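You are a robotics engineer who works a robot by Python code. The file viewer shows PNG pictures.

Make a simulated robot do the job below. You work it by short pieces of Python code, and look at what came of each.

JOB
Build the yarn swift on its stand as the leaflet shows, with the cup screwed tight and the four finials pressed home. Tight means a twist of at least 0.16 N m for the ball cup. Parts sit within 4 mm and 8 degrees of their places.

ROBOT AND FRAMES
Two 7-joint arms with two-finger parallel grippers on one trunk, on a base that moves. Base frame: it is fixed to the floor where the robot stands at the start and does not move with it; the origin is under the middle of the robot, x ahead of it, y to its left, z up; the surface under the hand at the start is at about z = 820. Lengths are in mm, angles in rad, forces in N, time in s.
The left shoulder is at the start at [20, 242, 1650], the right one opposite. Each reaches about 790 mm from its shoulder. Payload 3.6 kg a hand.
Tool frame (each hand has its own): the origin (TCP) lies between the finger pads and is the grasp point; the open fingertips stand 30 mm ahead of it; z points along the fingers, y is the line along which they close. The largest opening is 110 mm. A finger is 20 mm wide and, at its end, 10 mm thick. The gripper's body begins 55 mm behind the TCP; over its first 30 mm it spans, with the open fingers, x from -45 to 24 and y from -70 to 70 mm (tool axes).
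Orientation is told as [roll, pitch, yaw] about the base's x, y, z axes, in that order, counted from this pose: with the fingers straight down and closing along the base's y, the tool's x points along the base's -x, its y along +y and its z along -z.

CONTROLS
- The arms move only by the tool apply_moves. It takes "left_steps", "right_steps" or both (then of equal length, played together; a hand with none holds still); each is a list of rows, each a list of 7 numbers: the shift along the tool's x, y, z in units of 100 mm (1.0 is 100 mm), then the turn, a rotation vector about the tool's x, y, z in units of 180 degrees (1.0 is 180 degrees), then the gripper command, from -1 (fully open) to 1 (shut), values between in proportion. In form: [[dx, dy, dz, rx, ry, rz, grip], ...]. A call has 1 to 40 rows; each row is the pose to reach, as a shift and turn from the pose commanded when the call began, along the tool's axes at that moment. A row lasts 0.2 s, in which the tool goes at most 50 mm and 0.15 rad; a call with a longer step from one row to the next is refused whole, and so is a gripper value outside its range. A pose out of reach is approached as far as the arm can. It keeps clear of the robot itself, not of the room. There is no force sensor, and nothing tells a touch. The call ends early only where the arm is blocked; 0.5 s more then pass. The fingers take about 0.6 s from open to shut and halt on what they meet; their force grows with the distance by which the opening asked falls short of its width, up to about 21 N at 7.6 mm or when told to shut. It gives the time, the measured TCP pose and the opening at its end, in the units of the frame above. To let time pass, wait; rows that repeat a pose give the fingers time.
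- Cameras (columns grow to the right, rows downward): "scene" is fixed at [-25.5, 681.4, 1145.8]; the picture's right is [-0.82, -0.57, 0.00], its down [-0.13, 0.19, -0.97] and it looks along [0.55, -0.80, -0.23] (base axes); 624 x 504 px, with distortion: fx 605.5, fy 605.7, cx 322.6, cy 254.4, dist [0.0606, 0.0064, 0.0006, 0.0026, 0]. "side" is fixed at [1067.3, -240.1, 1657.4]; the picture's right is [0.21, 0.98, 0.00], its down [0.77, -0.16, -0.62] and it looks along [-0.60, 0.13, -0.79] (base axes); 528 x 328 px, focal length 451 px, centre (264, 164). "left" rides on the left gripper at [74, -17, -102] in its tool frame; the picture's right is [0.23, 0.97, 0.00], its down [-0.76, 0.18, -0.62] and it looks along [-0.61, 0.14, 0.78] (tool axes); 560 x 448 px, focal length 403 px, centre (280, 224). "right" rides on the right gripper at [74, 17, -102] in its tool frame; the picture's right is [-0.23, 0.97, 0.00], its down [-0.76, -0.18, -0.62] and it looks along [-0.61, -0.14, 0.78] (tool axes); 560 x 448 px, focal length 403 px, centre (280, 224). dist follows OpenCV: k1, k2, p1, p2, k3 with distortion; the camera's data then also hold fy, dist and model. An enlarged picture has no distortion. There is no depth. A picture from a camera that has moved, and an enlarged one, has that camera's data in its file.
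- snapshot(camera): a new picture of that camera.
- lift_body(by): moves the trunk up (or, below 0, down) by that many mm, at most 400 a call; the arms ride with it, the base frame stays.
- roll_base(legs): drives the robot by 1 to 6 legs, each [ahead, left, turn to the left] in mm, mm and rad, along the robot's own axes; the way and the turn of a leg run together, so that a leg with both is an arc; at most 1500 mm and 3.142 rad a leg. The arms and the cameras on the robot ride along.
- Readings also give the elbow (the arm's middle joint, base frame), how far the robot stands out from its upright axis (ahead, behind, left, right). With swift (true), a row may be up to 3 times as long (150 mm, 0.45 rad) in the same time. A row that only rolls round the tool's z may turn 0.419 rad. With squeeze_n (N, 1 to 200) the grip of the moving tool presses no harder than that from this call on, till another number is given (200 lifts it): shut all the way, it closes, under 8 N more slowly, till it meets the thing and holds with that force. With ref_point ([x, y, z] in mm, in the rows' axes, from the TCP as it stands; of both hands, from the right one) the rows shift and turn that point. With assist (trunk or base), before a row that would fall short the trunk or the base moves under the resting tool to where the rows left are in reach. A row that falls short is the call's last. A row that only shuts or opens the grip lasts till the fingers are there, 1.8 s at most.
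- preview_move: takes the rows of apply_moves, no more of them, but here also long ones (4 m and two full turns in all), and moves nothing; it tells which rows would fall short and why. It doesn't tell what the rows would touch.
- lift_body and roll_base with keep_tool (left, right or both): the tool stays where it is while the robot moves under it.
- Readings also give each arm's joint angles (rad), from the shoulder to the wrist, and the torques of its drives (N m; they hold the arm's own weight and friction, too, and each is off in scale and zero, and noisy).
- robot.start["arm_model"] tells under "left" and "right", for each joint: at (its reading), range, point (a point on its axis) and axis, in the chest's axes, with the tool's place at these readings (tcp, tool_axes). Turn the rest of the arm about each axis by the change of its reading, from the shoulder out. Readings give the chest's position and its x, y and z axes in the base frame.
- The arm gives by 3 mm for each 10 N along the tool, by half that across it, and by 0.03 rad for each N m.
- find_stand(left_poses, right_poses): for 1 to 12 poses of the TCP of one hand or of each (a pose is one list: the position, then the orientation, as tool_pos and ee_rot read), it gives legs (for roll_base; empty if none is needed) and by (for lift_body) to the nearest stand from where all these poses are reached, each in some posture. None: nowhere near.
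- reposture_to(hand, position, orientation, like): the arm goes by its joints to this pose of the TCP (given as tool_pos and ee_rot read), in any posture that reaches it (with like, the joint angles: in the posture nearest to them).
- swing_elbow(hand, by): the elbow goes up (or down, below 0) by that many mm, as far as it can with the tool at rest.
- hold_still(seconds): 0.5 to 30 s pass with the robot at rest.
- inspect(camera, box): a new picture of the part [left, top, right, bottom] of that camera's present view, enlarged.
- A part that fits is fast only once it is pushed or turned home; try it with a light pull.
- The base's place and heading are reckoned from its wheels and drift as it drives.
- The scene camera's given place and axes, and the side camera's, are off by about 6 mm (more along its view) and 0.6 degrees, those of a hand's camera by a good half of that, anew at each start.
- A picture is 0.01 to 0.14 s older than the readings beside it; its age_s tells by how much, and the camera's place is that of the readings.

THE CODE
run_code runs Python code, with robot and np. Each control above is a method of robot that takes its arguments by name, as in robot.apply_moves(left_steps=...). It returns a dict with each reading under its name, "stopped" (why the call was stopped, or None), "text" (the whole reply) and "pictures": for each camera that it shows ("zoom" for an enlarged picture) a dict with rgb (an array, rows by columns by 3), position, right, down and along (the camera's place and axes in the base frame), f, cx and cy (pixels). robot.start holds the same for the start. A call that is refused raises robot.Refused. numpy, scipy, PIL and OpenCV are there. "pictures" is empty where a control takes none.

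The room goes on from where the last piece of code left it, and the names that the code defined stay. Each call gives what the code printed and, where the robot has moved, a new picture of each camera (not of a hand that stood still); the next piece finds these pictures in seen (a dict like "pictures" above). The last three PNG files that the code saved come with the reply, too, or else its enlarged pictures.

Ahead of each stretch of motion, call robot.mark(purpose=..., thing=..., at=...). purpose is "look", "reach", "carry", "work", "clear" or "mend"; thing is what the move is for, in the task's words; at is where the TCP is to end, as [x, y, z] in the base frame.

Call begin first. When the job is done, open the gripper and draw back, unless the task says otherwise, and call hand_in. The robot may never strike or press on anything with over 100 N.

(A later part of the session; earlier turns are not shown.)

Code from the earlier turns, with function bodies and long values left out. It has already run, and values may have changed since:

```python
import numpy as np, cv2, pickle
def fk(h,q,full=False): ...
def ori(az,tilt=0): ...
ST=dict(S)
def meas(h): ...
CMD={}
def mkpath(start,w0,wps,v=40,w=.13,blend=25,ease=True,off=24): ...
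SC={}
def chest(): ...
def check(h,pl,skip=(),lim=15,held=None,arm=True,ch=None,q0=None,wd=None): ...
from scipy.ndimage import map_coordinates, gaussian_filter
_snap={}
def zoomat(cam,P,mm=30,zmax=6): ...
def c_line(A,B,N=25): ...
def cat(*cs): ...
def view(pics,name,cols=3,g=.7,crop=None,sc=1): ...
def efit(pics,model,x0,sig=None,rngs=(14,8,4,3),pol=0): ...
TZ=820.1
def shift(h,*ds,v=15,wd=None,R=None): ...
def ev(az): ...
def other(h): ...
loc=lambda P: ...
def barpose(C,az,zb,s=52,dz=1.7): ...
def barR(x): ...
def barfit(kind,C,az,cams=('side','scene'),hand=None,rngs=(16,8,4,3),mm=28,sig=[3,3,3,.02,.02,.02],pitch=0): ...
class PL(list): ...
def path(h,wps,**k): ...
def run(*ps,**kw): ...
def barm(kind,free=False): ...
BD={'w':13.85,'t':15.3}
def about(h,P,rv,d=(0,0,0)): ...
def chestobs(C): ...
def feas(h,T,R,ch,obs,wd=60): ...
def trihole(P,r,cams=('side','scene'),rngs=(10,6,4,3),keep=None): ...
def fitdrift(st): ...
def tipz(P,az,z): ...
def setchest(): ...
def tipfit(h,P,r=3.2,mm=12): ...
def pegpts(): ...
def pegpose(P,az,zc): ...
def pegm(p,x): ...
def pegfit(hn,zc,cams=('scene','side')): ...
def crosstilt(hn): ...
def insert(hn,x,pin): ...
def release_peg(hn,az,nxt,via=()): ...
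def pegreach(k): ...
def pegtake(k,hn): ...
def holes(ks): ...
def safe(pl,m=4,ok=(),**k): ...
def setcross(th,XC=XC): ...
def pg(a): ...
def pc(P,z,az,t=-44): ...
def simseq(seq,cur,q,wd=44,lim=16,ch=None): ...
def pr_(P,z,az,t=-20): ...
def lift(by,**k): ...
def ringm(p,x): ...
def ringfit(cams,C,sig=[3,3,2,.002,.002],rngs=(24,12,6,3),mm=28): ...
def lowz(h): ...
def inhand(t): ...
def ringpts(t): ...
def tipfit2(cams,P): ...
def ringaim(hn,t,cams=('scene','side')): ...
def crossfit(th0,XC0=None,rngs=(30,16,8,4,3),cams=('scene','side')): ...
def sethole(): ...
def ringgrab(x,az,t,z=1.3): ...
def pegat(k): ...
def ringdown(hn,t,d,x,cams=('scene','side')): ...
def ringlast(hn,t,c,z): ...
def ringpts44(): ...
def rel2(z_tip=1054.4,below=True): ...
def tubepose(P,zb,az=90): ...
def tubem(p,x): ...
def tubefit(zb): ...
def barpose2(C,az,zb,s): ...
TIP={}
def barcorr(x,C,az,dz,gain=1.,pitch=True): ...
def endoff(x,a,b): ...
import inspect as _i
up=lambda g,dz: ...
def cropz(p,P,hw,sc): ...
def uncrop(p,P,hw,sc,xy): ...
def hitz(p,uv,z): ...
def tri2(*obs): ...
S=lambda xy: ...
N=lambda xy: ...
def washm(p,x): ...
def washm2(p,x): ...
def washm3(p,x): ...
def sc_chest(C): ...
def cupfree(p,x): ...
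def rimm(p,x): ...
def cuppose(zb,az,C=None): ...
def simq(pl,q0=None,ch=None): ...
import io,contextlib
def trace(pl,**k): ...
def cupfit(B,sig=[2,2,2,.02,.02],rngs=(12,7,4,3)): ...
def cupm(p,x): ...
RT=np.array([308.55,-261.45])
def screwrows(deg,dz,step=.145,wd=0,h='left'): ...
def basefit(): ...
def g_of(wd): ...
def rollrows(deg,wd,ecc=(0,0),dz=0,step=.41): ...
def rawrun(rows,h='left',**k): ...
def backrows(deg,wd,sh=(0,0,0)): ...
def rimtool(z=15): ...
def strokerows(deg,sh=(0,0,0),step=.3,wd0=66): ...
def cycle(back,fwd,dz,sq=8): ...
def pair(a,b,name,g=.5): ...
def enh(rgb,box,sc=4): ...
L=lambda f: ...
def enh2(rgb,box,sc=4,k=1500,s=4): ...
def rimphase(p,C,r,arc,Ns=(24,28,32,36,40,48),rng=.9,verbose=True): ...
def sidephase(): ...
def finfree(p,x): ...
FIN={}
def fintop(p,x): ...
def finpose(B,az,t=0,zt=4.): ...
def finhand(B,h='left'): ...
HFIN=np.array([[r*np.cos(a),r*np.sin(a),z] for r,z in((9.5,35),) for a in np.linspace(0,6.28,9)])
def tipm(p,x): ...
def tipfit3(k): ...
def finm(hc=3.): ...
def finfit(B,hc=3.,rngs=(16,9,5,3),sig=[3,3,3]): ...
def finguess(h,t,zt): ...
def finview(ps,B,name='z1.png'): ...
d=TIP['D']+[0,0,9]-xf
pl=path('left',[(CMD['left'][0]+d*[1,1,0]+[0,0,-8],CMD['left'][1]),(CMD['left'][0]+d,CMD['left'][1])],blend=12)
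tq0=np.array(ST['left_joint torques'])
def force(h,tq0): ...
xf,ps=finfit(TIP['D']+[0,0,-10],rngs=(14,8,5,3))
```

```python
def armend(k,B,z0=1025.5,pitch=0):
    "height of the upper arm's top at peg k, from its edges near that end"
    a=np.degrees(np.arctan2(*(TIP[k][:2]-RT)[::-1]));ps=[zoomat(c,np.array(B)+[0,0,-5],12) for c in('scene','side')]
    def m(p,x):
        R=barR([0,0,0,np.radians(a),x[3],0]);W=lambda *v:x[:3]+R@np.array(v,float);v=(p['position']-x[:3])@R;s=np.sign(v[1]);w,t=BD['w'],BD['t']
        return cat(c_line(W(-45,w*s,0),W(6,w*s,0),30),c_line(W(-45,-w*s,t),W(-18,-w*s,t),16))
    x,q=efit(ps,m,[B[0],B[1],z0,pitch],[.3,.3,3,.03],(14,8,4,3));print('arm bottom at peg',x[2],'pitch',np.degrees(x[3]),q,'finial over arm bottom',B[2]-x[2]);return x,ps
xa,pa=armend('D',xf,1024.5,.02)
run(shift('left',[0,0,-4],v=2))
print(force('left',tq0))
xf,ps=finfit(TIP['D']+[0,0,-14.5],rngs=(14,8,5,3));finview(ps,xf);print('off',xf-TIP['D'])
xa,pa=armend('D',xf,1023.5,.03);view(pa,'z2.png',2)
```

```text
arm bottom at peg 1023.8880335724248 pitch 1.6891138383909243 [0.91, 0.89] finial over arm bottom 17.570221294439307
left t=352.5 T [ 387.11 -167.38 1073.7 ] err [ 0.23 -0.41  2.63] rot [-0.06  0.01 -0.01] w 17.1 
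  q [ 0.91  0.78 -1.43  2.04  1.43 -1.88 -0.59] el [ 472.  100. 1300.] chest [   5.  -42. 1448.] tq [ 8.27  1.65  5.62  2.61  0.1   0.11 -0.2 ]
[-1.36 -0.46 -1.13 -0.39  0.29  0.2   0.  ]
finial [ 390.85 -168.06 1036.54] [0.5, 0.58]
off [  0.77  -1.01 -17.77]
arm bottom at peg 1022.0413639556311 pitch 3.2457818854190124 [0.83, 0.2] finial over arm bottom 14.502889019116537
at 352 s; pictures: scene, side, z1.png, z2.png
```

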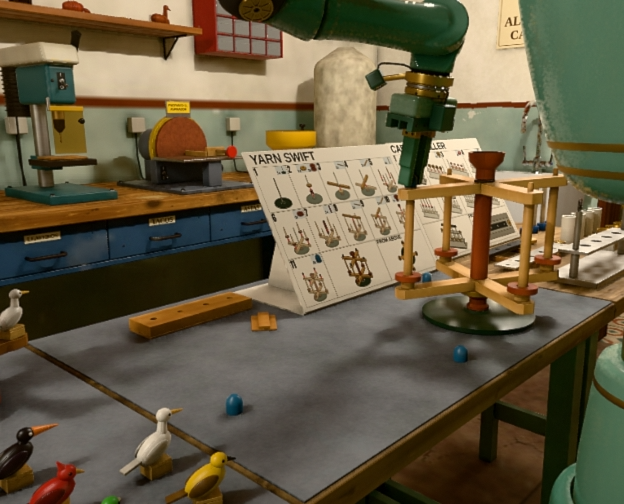

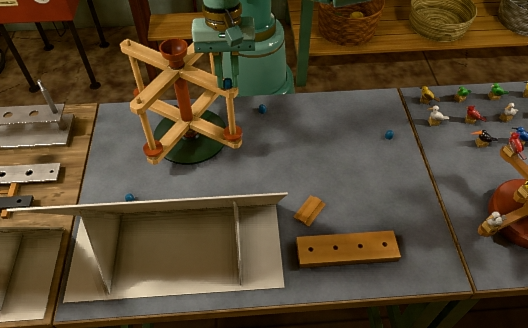

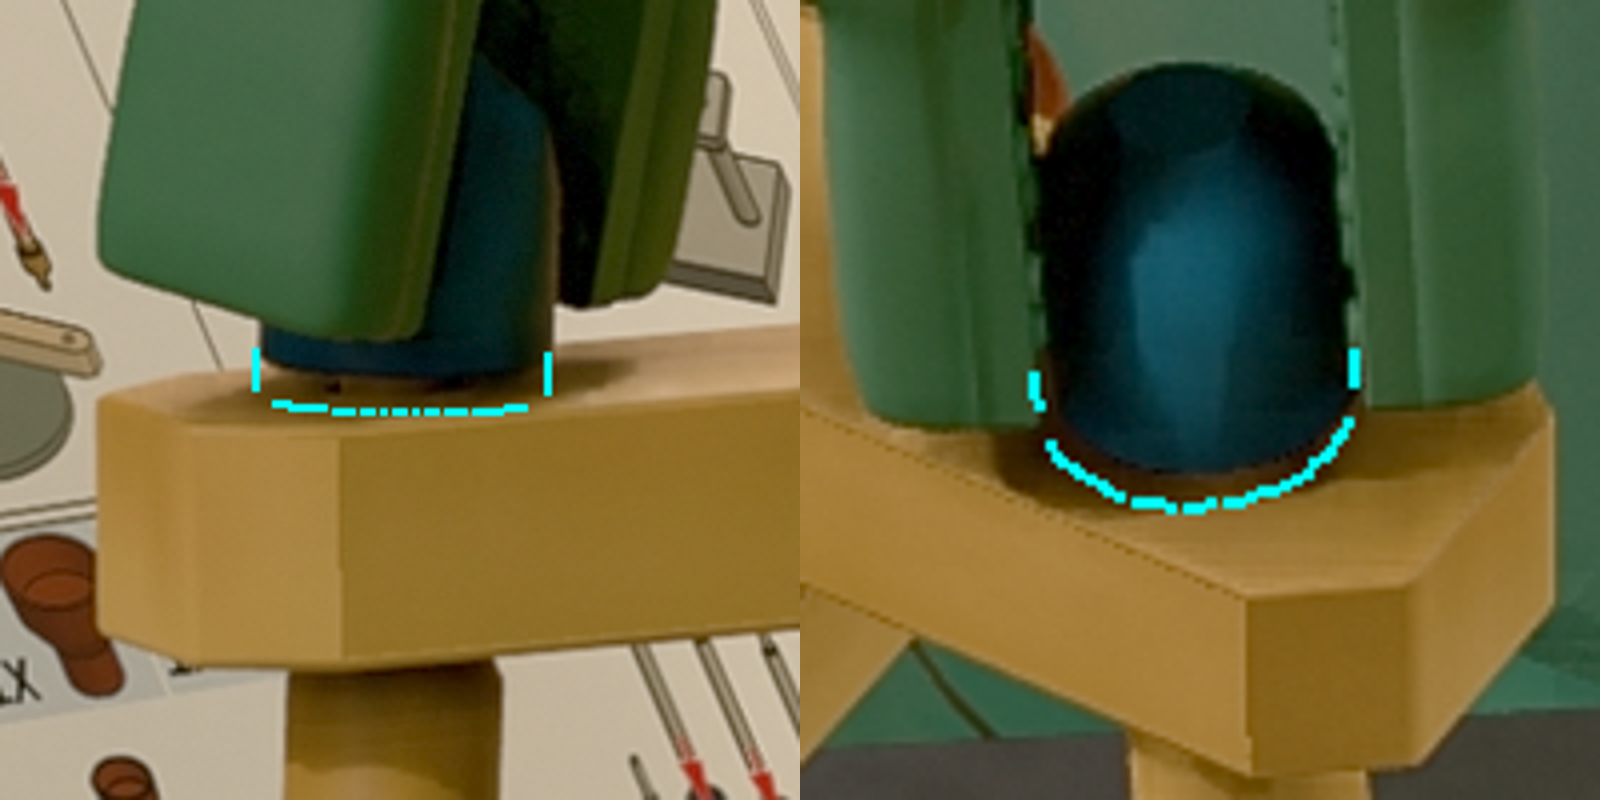

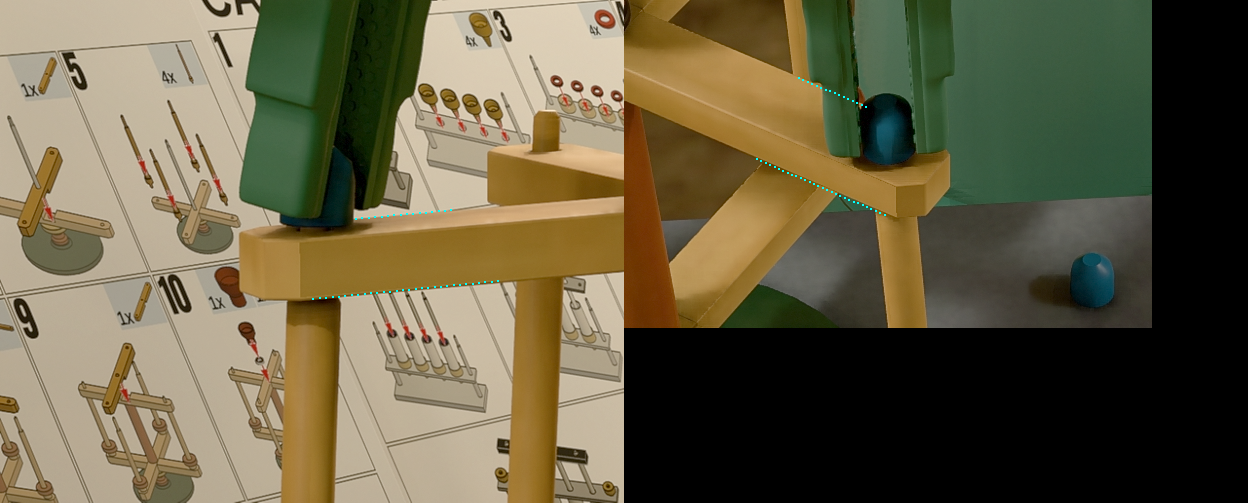

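```python
def bluefit(B,hc=3.,rngs=(14,8,4,3),sig=[3,3,3]):
    "finial fit on a blueness image, so that shadows and fingers give no edge"
    _snap.clear();ps=[zoomat(c,np.array(B)+[0,0,3],12) for c in('scene','side')];qs=[]
    for p in ps:
        a=gaussian_filter(p['rgb'].astype(float),(.6,.6,0));b=np.clip((a[...,2]-.55*a[...,0]-.35*a[...,1])/(a.sum(2)*.33+25),0,.22)/.22*200
        q={k:v for k,v in p.items() if not k.startswith('_') and k not in('img','ov')};q['rgb']=np.repeat(b[...,None],3,2).astype(np.uint8);qs.append(q)
    x,q=efit(qs,finm(hc),[*B],sig,rngs);x,q=efit(ps,finm(hc),x,[.5,.5,.5],(3,2));print('finial',x,q);return x,ps
print(ps[0].keys())
xf,ps=bluefit([390.3,-167.2,1038.8]);finview(ps,xf)
def ringz(k,z=898.3): 
    with contextlib.redirect_stdout(io.StringIO()): x,q,pp=ringfit(('scene','side'),[*TIP[k][:2],z],sig=[3,3,3,.02,.02],rngs=(14,8,4,3))
    print('ring',k,x[:3],np.degrees(x[3:]),q);return x,pp
for k in 'AC':
    pp=[zoomat(c,TIP[k]-[0,0,3],12) for c in('scene','side')];x,q=efit(pp,tipm,TIP[k]+[0,0,1],[1.5,1.5,2],(8,4,3));xr,_=ringz(k,899.5);print(k,x,q,'tip over ring',x[2]-xr[2])
xr,pp=ringz('D',894.5);view(pp,'z2.png',2);print('finial over ring',xf[2]-xr[2])
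```

```text
dict_keys(['position', 'right', 'down', 'along', 'f', 'cx', 'cy', 'age_s', 'rgb', 'cam', 'raw', 'marks', 'lin'])
finial [ 390.55 -167.83 1039.04] [1.0, 0.92]
ring A [ 214.11 -174.99  900.21] [-0.08  0.18] [0.74, 0.31]
A [ 214.41 -178.17 1056.21] [0.97, 0.21] tip over ring 156.00074205648684
ring C [ 401.56 -343.26  898.93] [0.35 0.41] [0.76, 0.67]
C [ 402.21 -342.9  1055.15] [0.95, 0.66] tip over ring 156.2159276799598
ring D [ 388.86 -165.63  892.84] [ 0.5  -0.49] [0.78, 0.66]
finial over ring 146.20035508042565
at 352 s; pictures: z1.png, z2.png
```

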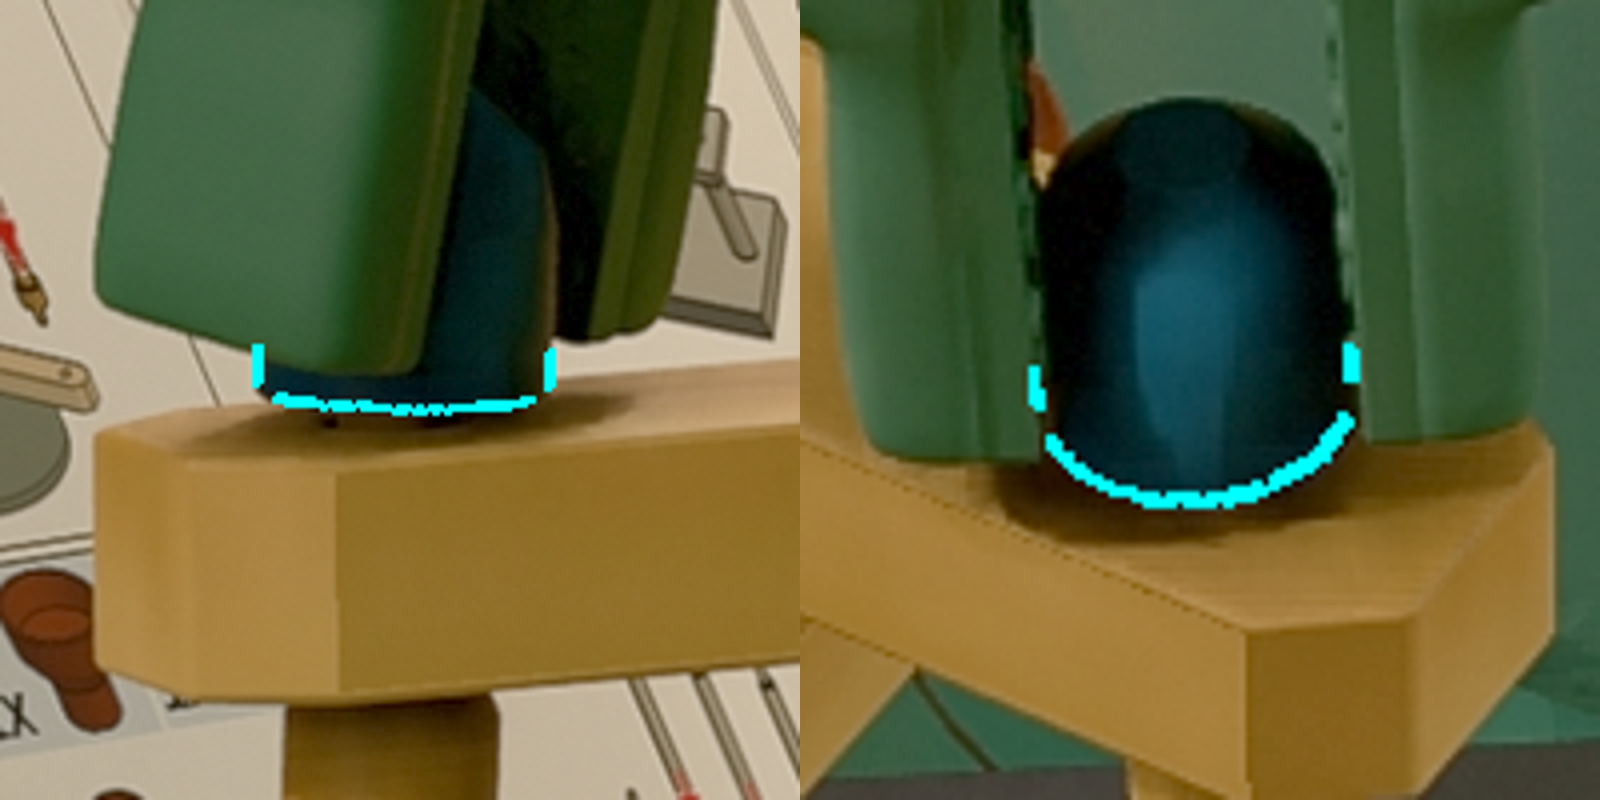

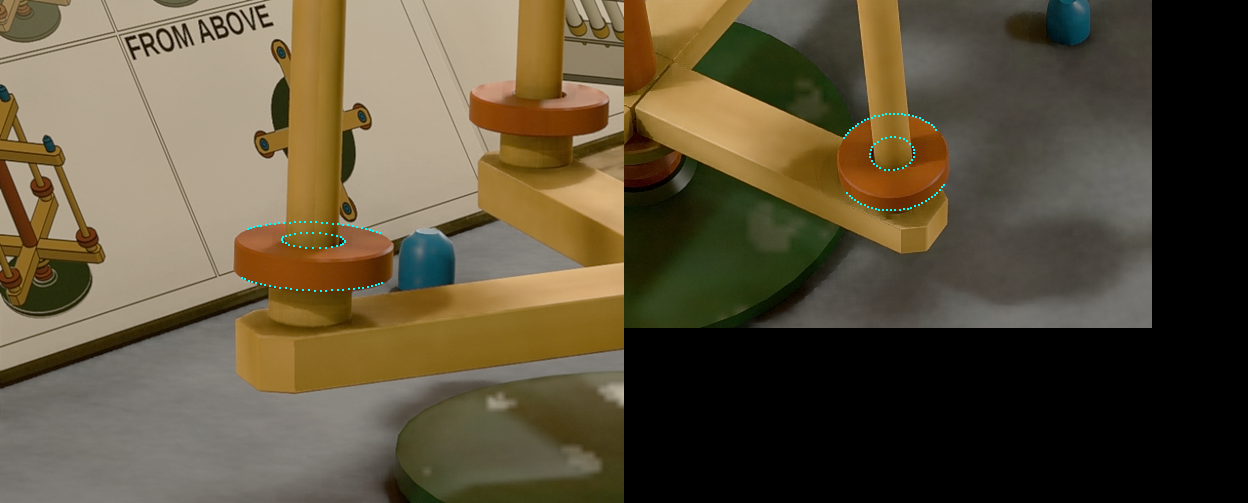

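```python
run(shift('left',[0,0,-4],v=2))
print(force('left',tq0))
xf,ps=bluefit([390.5,-167.8,1037.5]);finview(ps,xf)
xr,pp=ringz('D',891.5);print('depth',156.1-(xf[2]-xr[2]))
view([zoomat('scene',[*RT,1040],40),zoomat('scene',[*RT,870],40)],'z2.png',2)
```

```text
left t=353.1 T [ 385.7 -167.1 1071.8] err [-1.18 -0.14  4.73] rot [-0.14 -0.21 -0.13] w 17.1 
  q [ 0.91  0.78 -1.43  2.04  1.42 -1.88 -0.59] el [ 472.  100. 1301.] chest [   5.  -43. 1449.] tq [ 6.09  1.28  3.88  2.09  0.21  0.32 -0.1 ]
[-3.54 -0.83 -2.87 -0.91  0.4   0.41  0.1 ]
finial [ 390.11 -167.32 1037.79] [1.0, 0.89]
ring D [ 388.75 -165.56  891.7 ] [ 0.51 -0.52] [0.76, 0.68]
depth 10.009922810036727
at 353 s; pictures: scene, side, z1.png, z2.png
```

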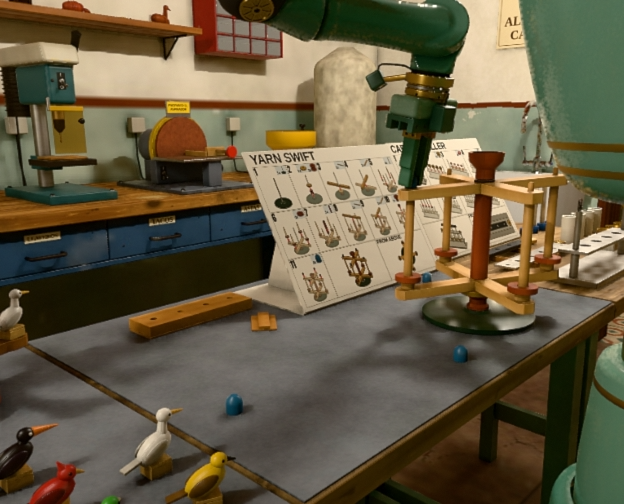

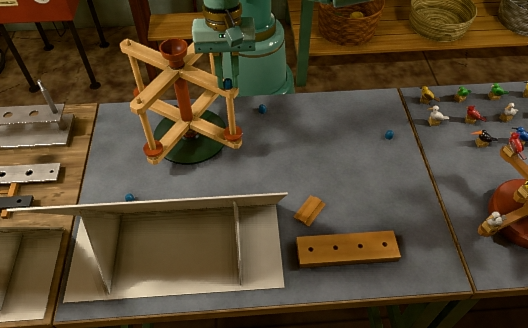

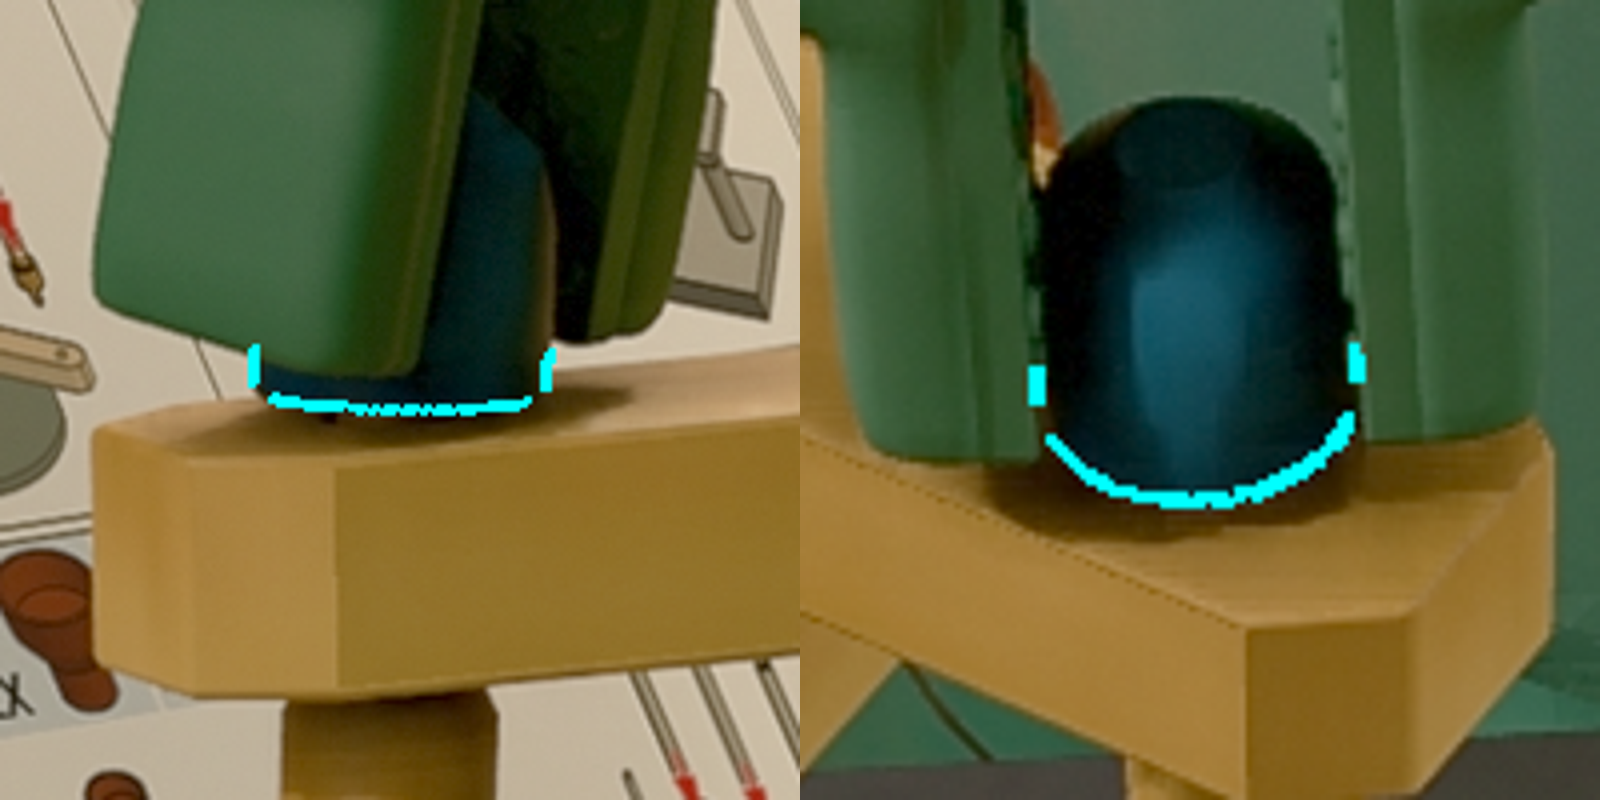

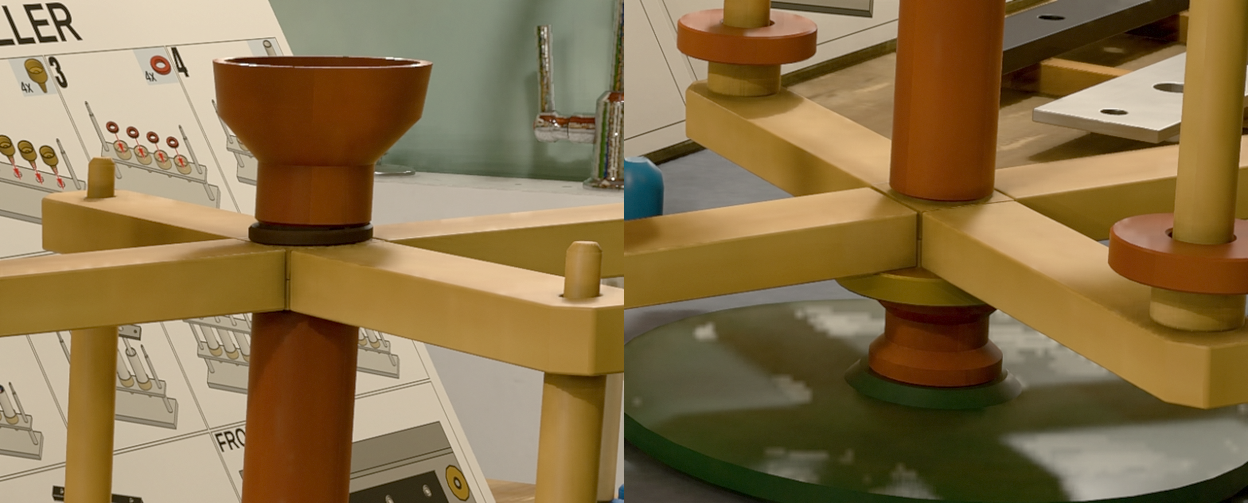

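```python
run(shift('left',[0,0,13],v=4))
print(force('left',tq0))
xf,ps=bluefit([390.2,-167.2,1046.6]);finview(ps,xf)
xr,pp=ringz('D',899.5);print('depth',156.1-(xf[2]-xr[2]));view(pp,'z2.png',2)
```

```text
left t=354.6 T [ 385.56 -165.11 1081.2 ] err [-1.32  1.86  1.13] rot [-0.04  0.12 -0.07] w 17.1 
  q [ 0.93  0.79 -1.43  2.06  1.46 -1.9  -0.58] el [ 475.  100. 1305.] chest [   5.  -44. 1448.] tq [10.37  2.01  6.82  2.99 -0.21 -0.3  -0.16]
[ 0.74 -0.1   0.07 -0.01 -0.02 -0.21  0.04]
finial [ 390.09 -167.07 1046.53] [1.0, 0.89]
ring D [ 387.77 -165.58  900.33] [ 0.69 -0.38] [0.76, 0.71]
depth 9.905568121904679
at 355 s; pictures: scene, left, side, z1.png, z2.png
```

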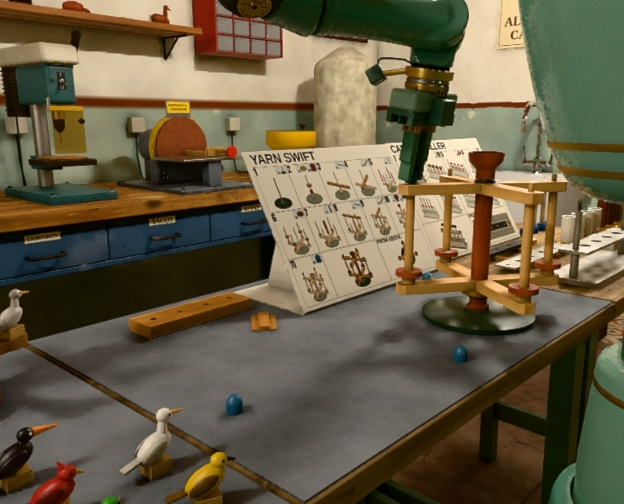

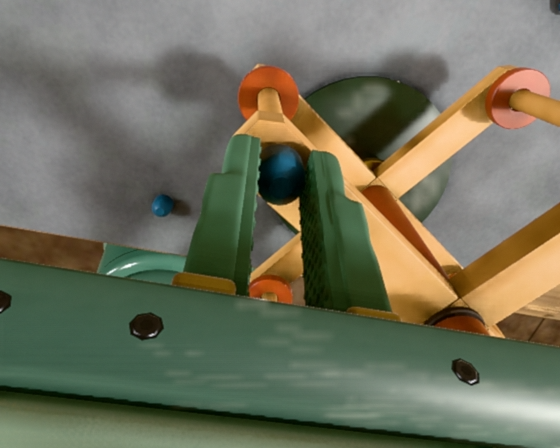

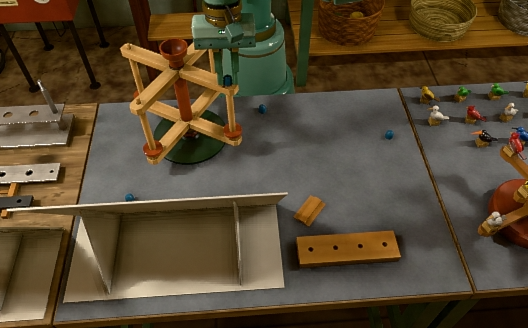

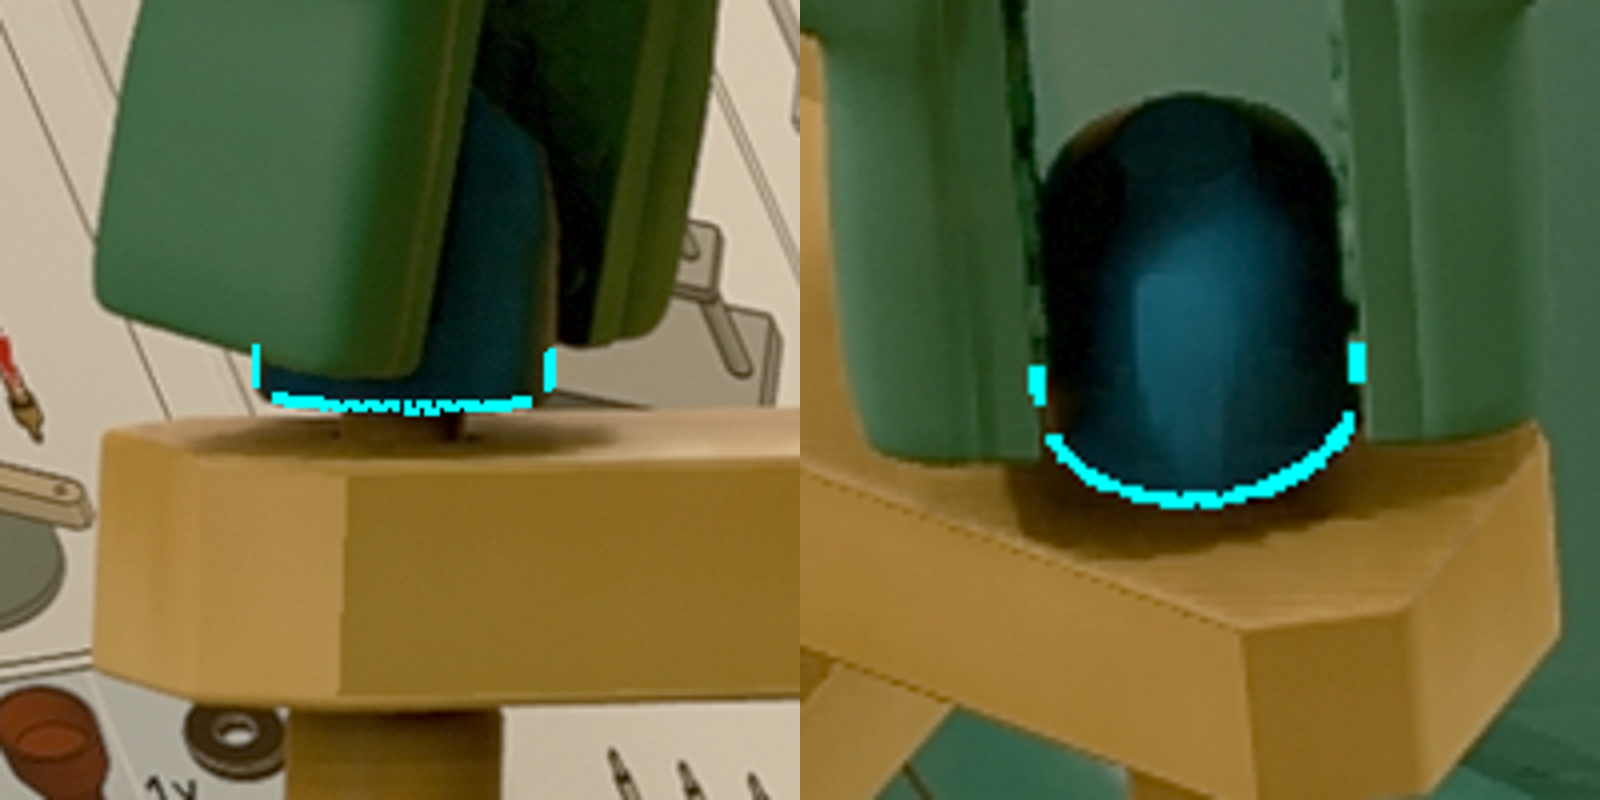

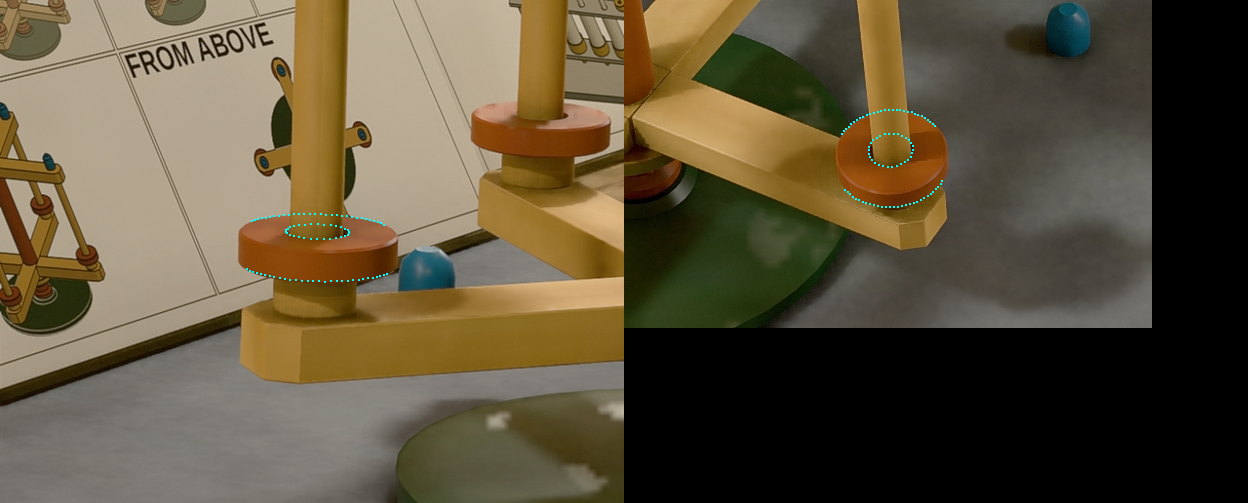

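```python
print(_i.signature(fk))
run(shift('left',[0,0,-12],[0,0,-17.3],v=4))
dtq=force('left',tq0);print(dtq)
xf,ps=bluefit([390.2,-167.2,1037]);finview(ps,xf)
xr,pp=ringz('D',891);print('depth',156.1-(xf[2]-xr[2]))
view([zoomat('scene',[*RT,1040],40),zoomat('scene',[*RT,850],90)],'z2.png',2)
```

```text
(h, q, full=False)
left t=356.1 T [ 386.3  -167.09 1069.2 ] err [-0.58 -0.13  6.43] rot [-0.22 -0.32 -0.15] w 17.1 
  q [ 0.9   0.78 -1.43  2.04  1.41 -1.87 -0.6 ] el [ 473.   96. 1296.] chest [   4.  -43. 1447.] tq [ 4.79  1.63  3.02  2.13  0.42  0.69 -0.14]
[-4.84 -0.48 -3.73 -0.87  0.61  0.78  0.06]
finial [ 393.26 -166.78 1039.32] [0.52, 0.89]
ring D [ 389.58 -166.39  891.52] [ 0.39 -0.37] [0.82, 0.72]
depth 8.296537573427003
at 356 s; pictures: scene, left, side, z1.png, z2.png
```

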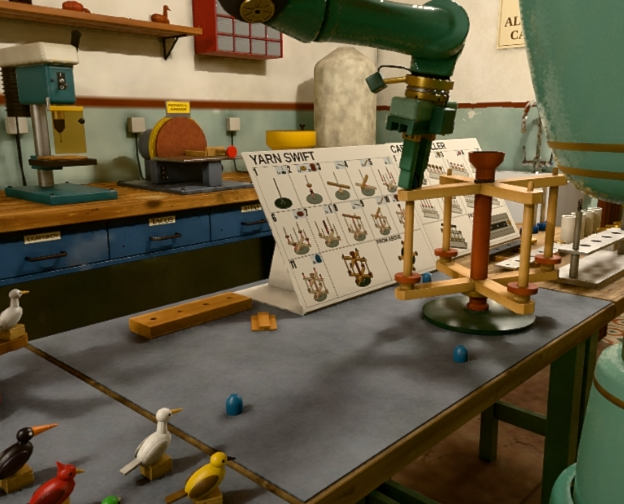

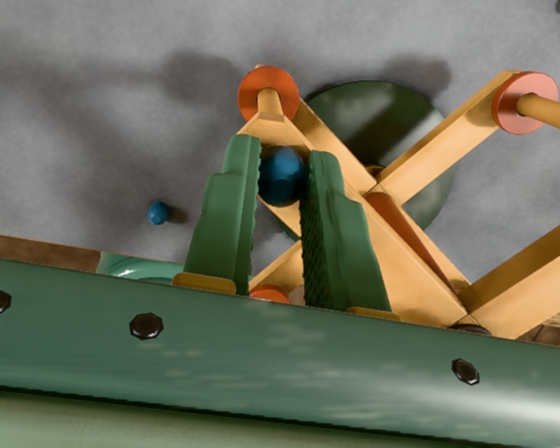

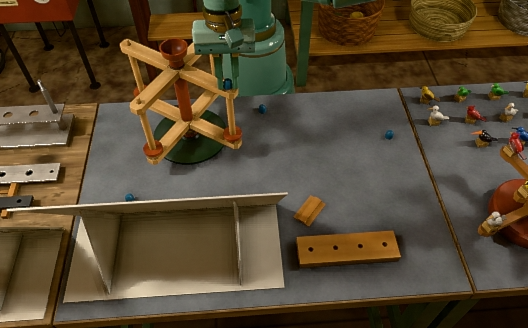

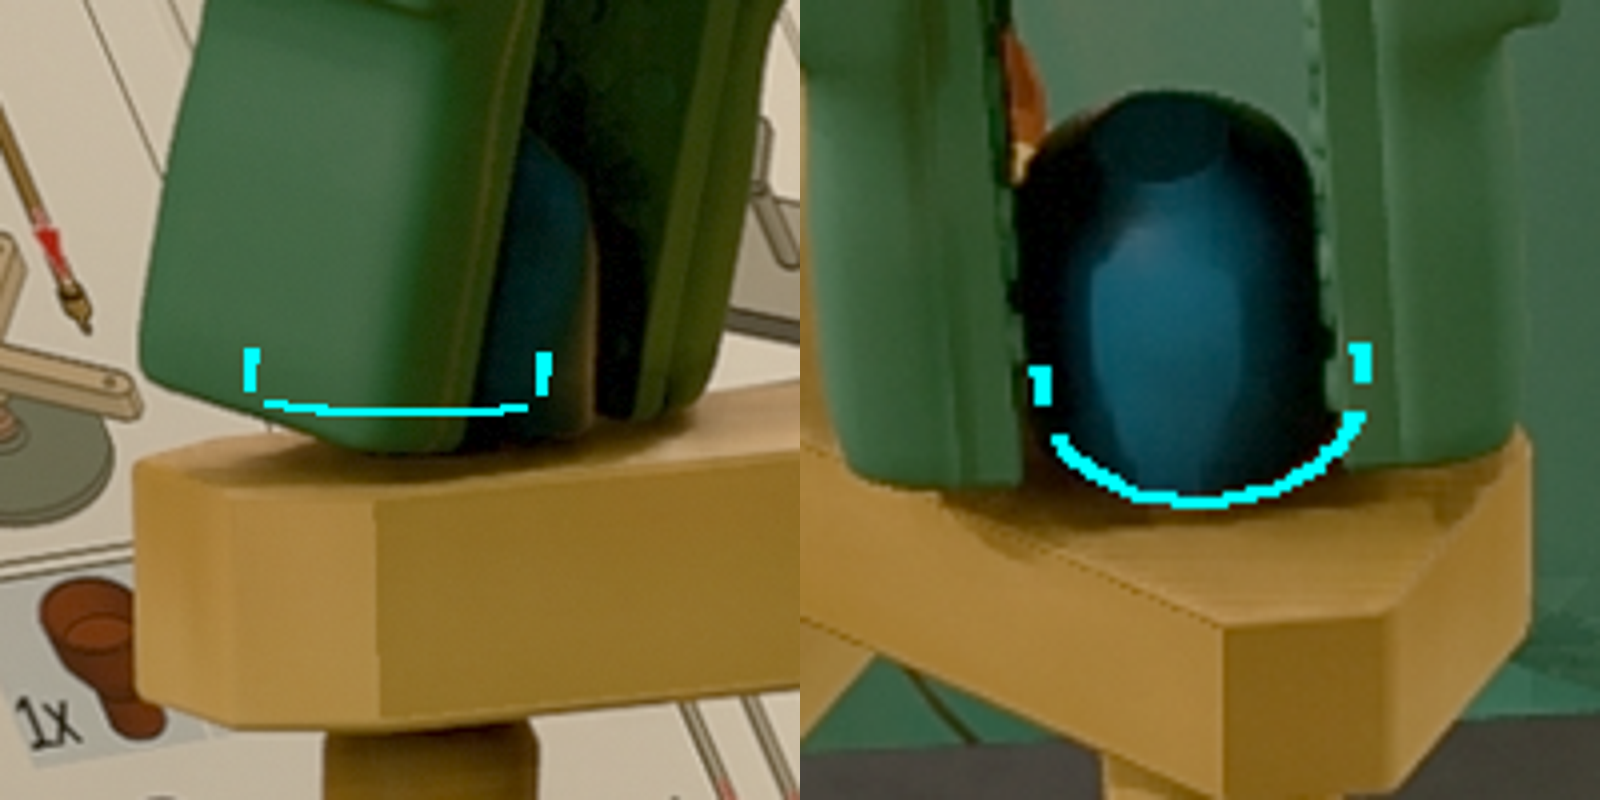

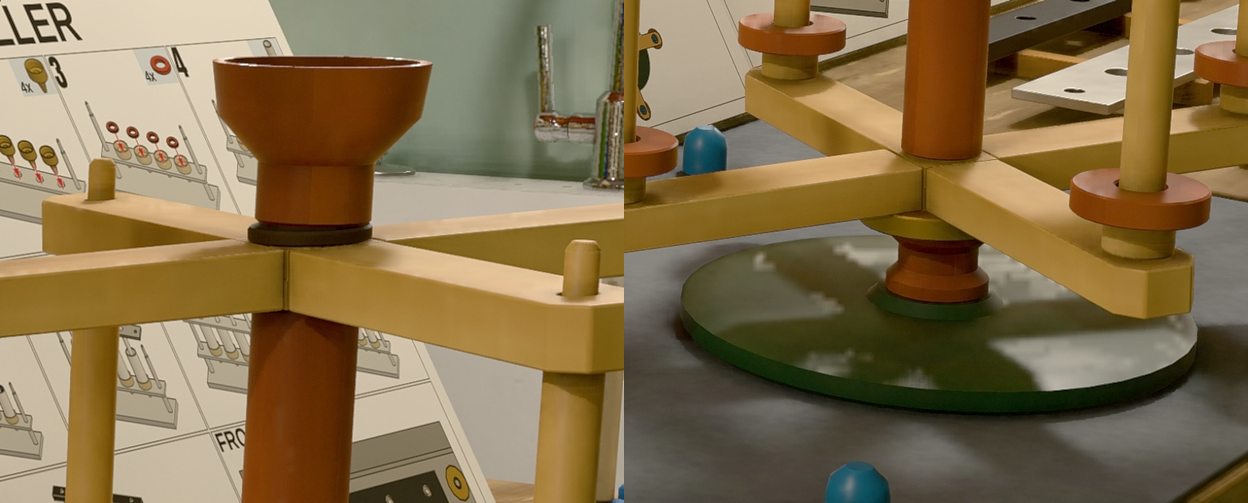

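```python
def toolforce(h,dtq):
    q=np.array(ST[h+'_joint angles']);C,H=chest();J=np.array([(fk(h,q+1e-4*np.eye(7)[i])[0]-fk(h,q)[0])/1e-4 for i in range(7)])/1000
    F=np.linalg.lstsq(J,-dtq,rcond=None)[0];return H@F
print('force on hand',toolforce('left',dtq))
run(shift('left',[0,0,18],v=5))
dtq=force('left',tq0);print('force on hand',toolforce('left',dtq))
def findepth(k,zr):
    xr,pp=ringz(k,zr);return xr,pp
xr,pp=ringz('D',903)
_snap.clear();ps=[zoomat(c,[390.2,-167.2,1050],12) for c in('scene','side')];finview(ps,[390.2,-167.2,1049]);view(pp,'z2.png',2)
```

```text
force on hand [ 2.69 -0.55 12.1 ]
left t=357.6 T [ 385.99 -166.6  1081.1 ] err [-0.89  0.37  0.33] rot [-0.11  0.02 -0.13] w 17.0 
  q [ 0.93  0.79 -1.43  2.06  1.46 -1.9  -0.58] el [ 472.   99. 1306.] chest [   5.  -44. 1448.] tq [10.48  1.9   7.24  3.03 -0.16 -0.2  -0.22]
force on hand [-0.31  0.77 -1.36]
ring D [ 388.42 -166.05  903.28] [ 0.67 -0.3 ] [0.77, 0.72]
at 358 s; pictures: scene, left, side, z1.png, z2.png
```

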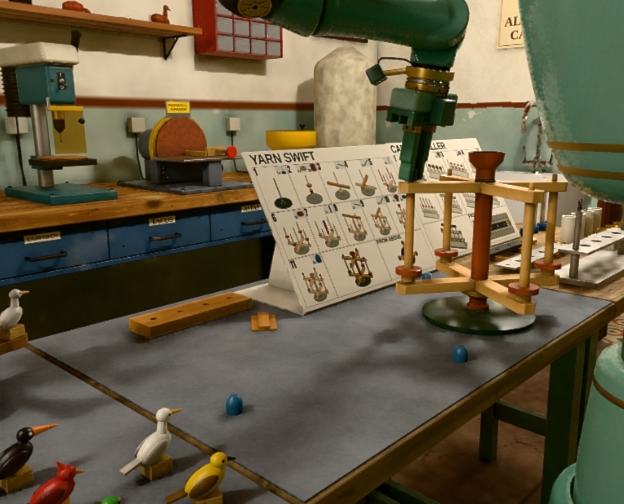

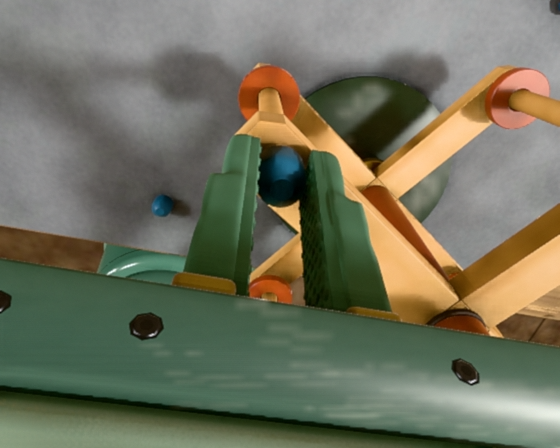

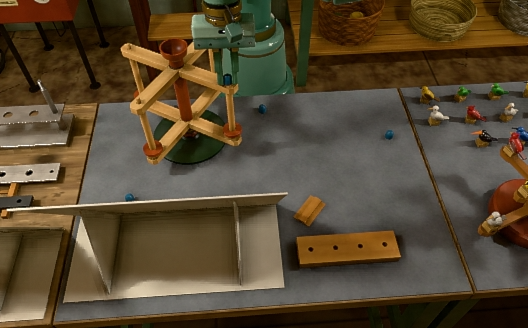

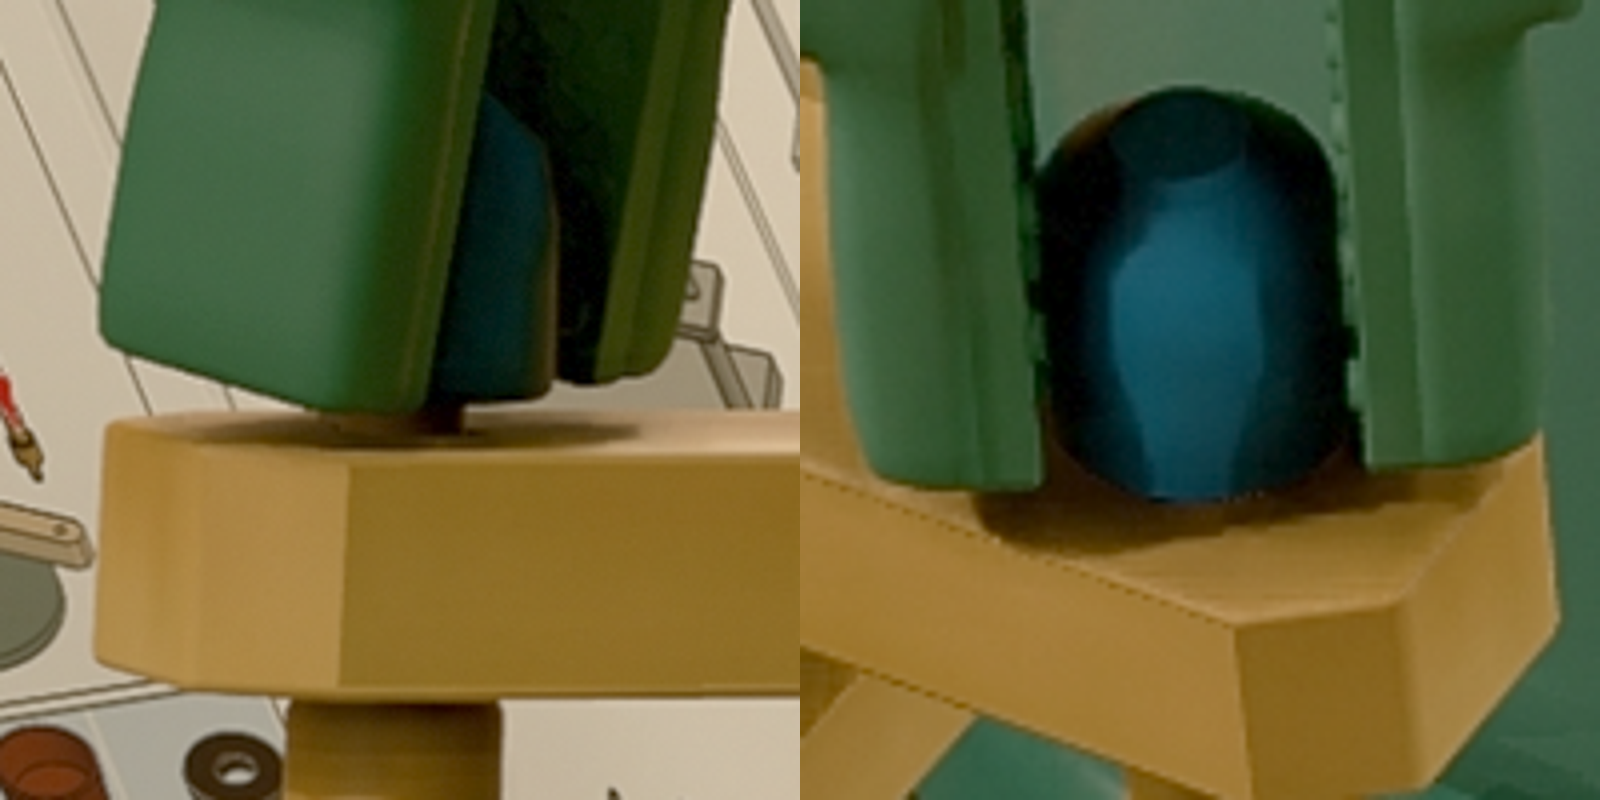

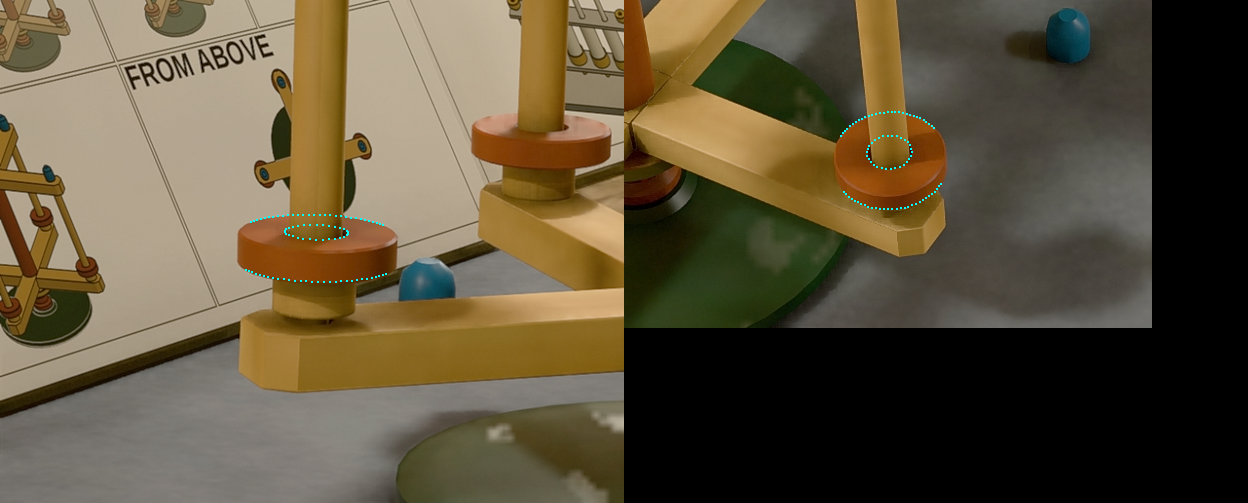

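```python
for k in 'ABCD': pass
SC['fD']=('cyl',TIP['D'],9.5,1044,1064.6)
T0,R0=CMD['left'];T1=T0+[0,0,-5.2]
G3=finpose([*FIN['fin3'][:2],TZ],-8,0,5.)
wp=[(T1+[0,0,42],R0,34),(np.array([410,-40,1105.]),ori(-8,6),34),(np.array([413,170,990.]),ori(-8,0),34),(*up(G3,60),34),(*up(G3,21),34)]
pl=mkpath((T1,R0),34,wp,blend=22);q=check('left',pl,skip=('table',),lim=30,wd=34)
robot.mark(purpose='clear',thing='first finial',at=list(map(float,T1+[0,0,42])))
run(left=[(T0+[0,0,-2.6],R0,0),(T1,R0,0),(T1,R0,34)])
robot.mark(purpose='reach',thing='second finial',at=list(map(float,G3[0])))
run(path('left',wp,blend=22))
_snap.clear();xf,p=finhand(np.r_[FIN['fin3'][:2],TZ])
T,R=meas('left');aim=finpose(xf,-8,0,5.)[0]-T;print('aim',aim,'fixed',G3[0]-T)
xD,ps=bluefit([*TIP['D'][:2],1044.3],hc=9);finview(ps,xD,'z2.png');ringz('D')
for k in 'ABC': x,_=tipfit3(k);print(x-TIP[k]);TIP[k]=x.copy()
view([p],'z1.png',1)
```

```text
left 15 rows; fing-fD 7@0; fing-fin3 10@14; fing-pg0 10@0; fing-U2 13@0
  qmin [ 0.3   0.8  -1.71  1.64  0.57 -1.95 -1.28] qmax [ 0.98  1.6  -1.37  2.36  1.57 -0.4  -0.54]
left t=358.7 T [ 387.3  -167.07 1077.1 ] err [ 0.42 -0.11  1.53] rot [ 0.    0.   -0.11] w 34.1 
  q [ 0.92  0.78 -1.43  2.05  1.45 -1.89 -0.58] el [ 475.   98. 1303.] chest [   5.  -44. 1448.] tq [ 9.7   1.98  6.77  3.03 -0.2  -0.08 -0.2 ]
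left t=362.1 T [415.13 213.78 877.5 ] err [ 1.67 -1.01  1.4 ] rot [ 0.21 -0.15  0.2 ] w 34.1 
  q [ 0.28  1.33 -1.68  1.65  0.59 -0.41 -1.21] el [ 429.  288. 1347.] chest [   5.  -44. 1448.] tq [ 0.5  11.22  2.46  1.24 -0.05 -0.13 -0.15]
finial by hand camera [414.53 214.33] [0.3]
aim [ -0.61   0.55 -22.4 ] fixed [ -1.67   1.01 -22.4 ]
finial [ 389.32 -165.93 1044.23] [1.0, 1.0]
ring D [ 388.88 -165.98  898.11] [0.16 0.15] [0.78, 0.68]
tip A [ 214.77 -179.27 1054.6 ] [0.39, 0.66]
[-0.66 -1.77  0.11]
tip B [ 226.48 -356.13 1054.41] [1.0, 0.79]
[ 0.41 -0.91  0.  ]
tip C [ 401.1  -343.62 1054.2 ] [1.0, 0.87]
[0.77 1.17 0.03]
at 362 s; pictures: scene, left, side, z2.png, z1.png
```

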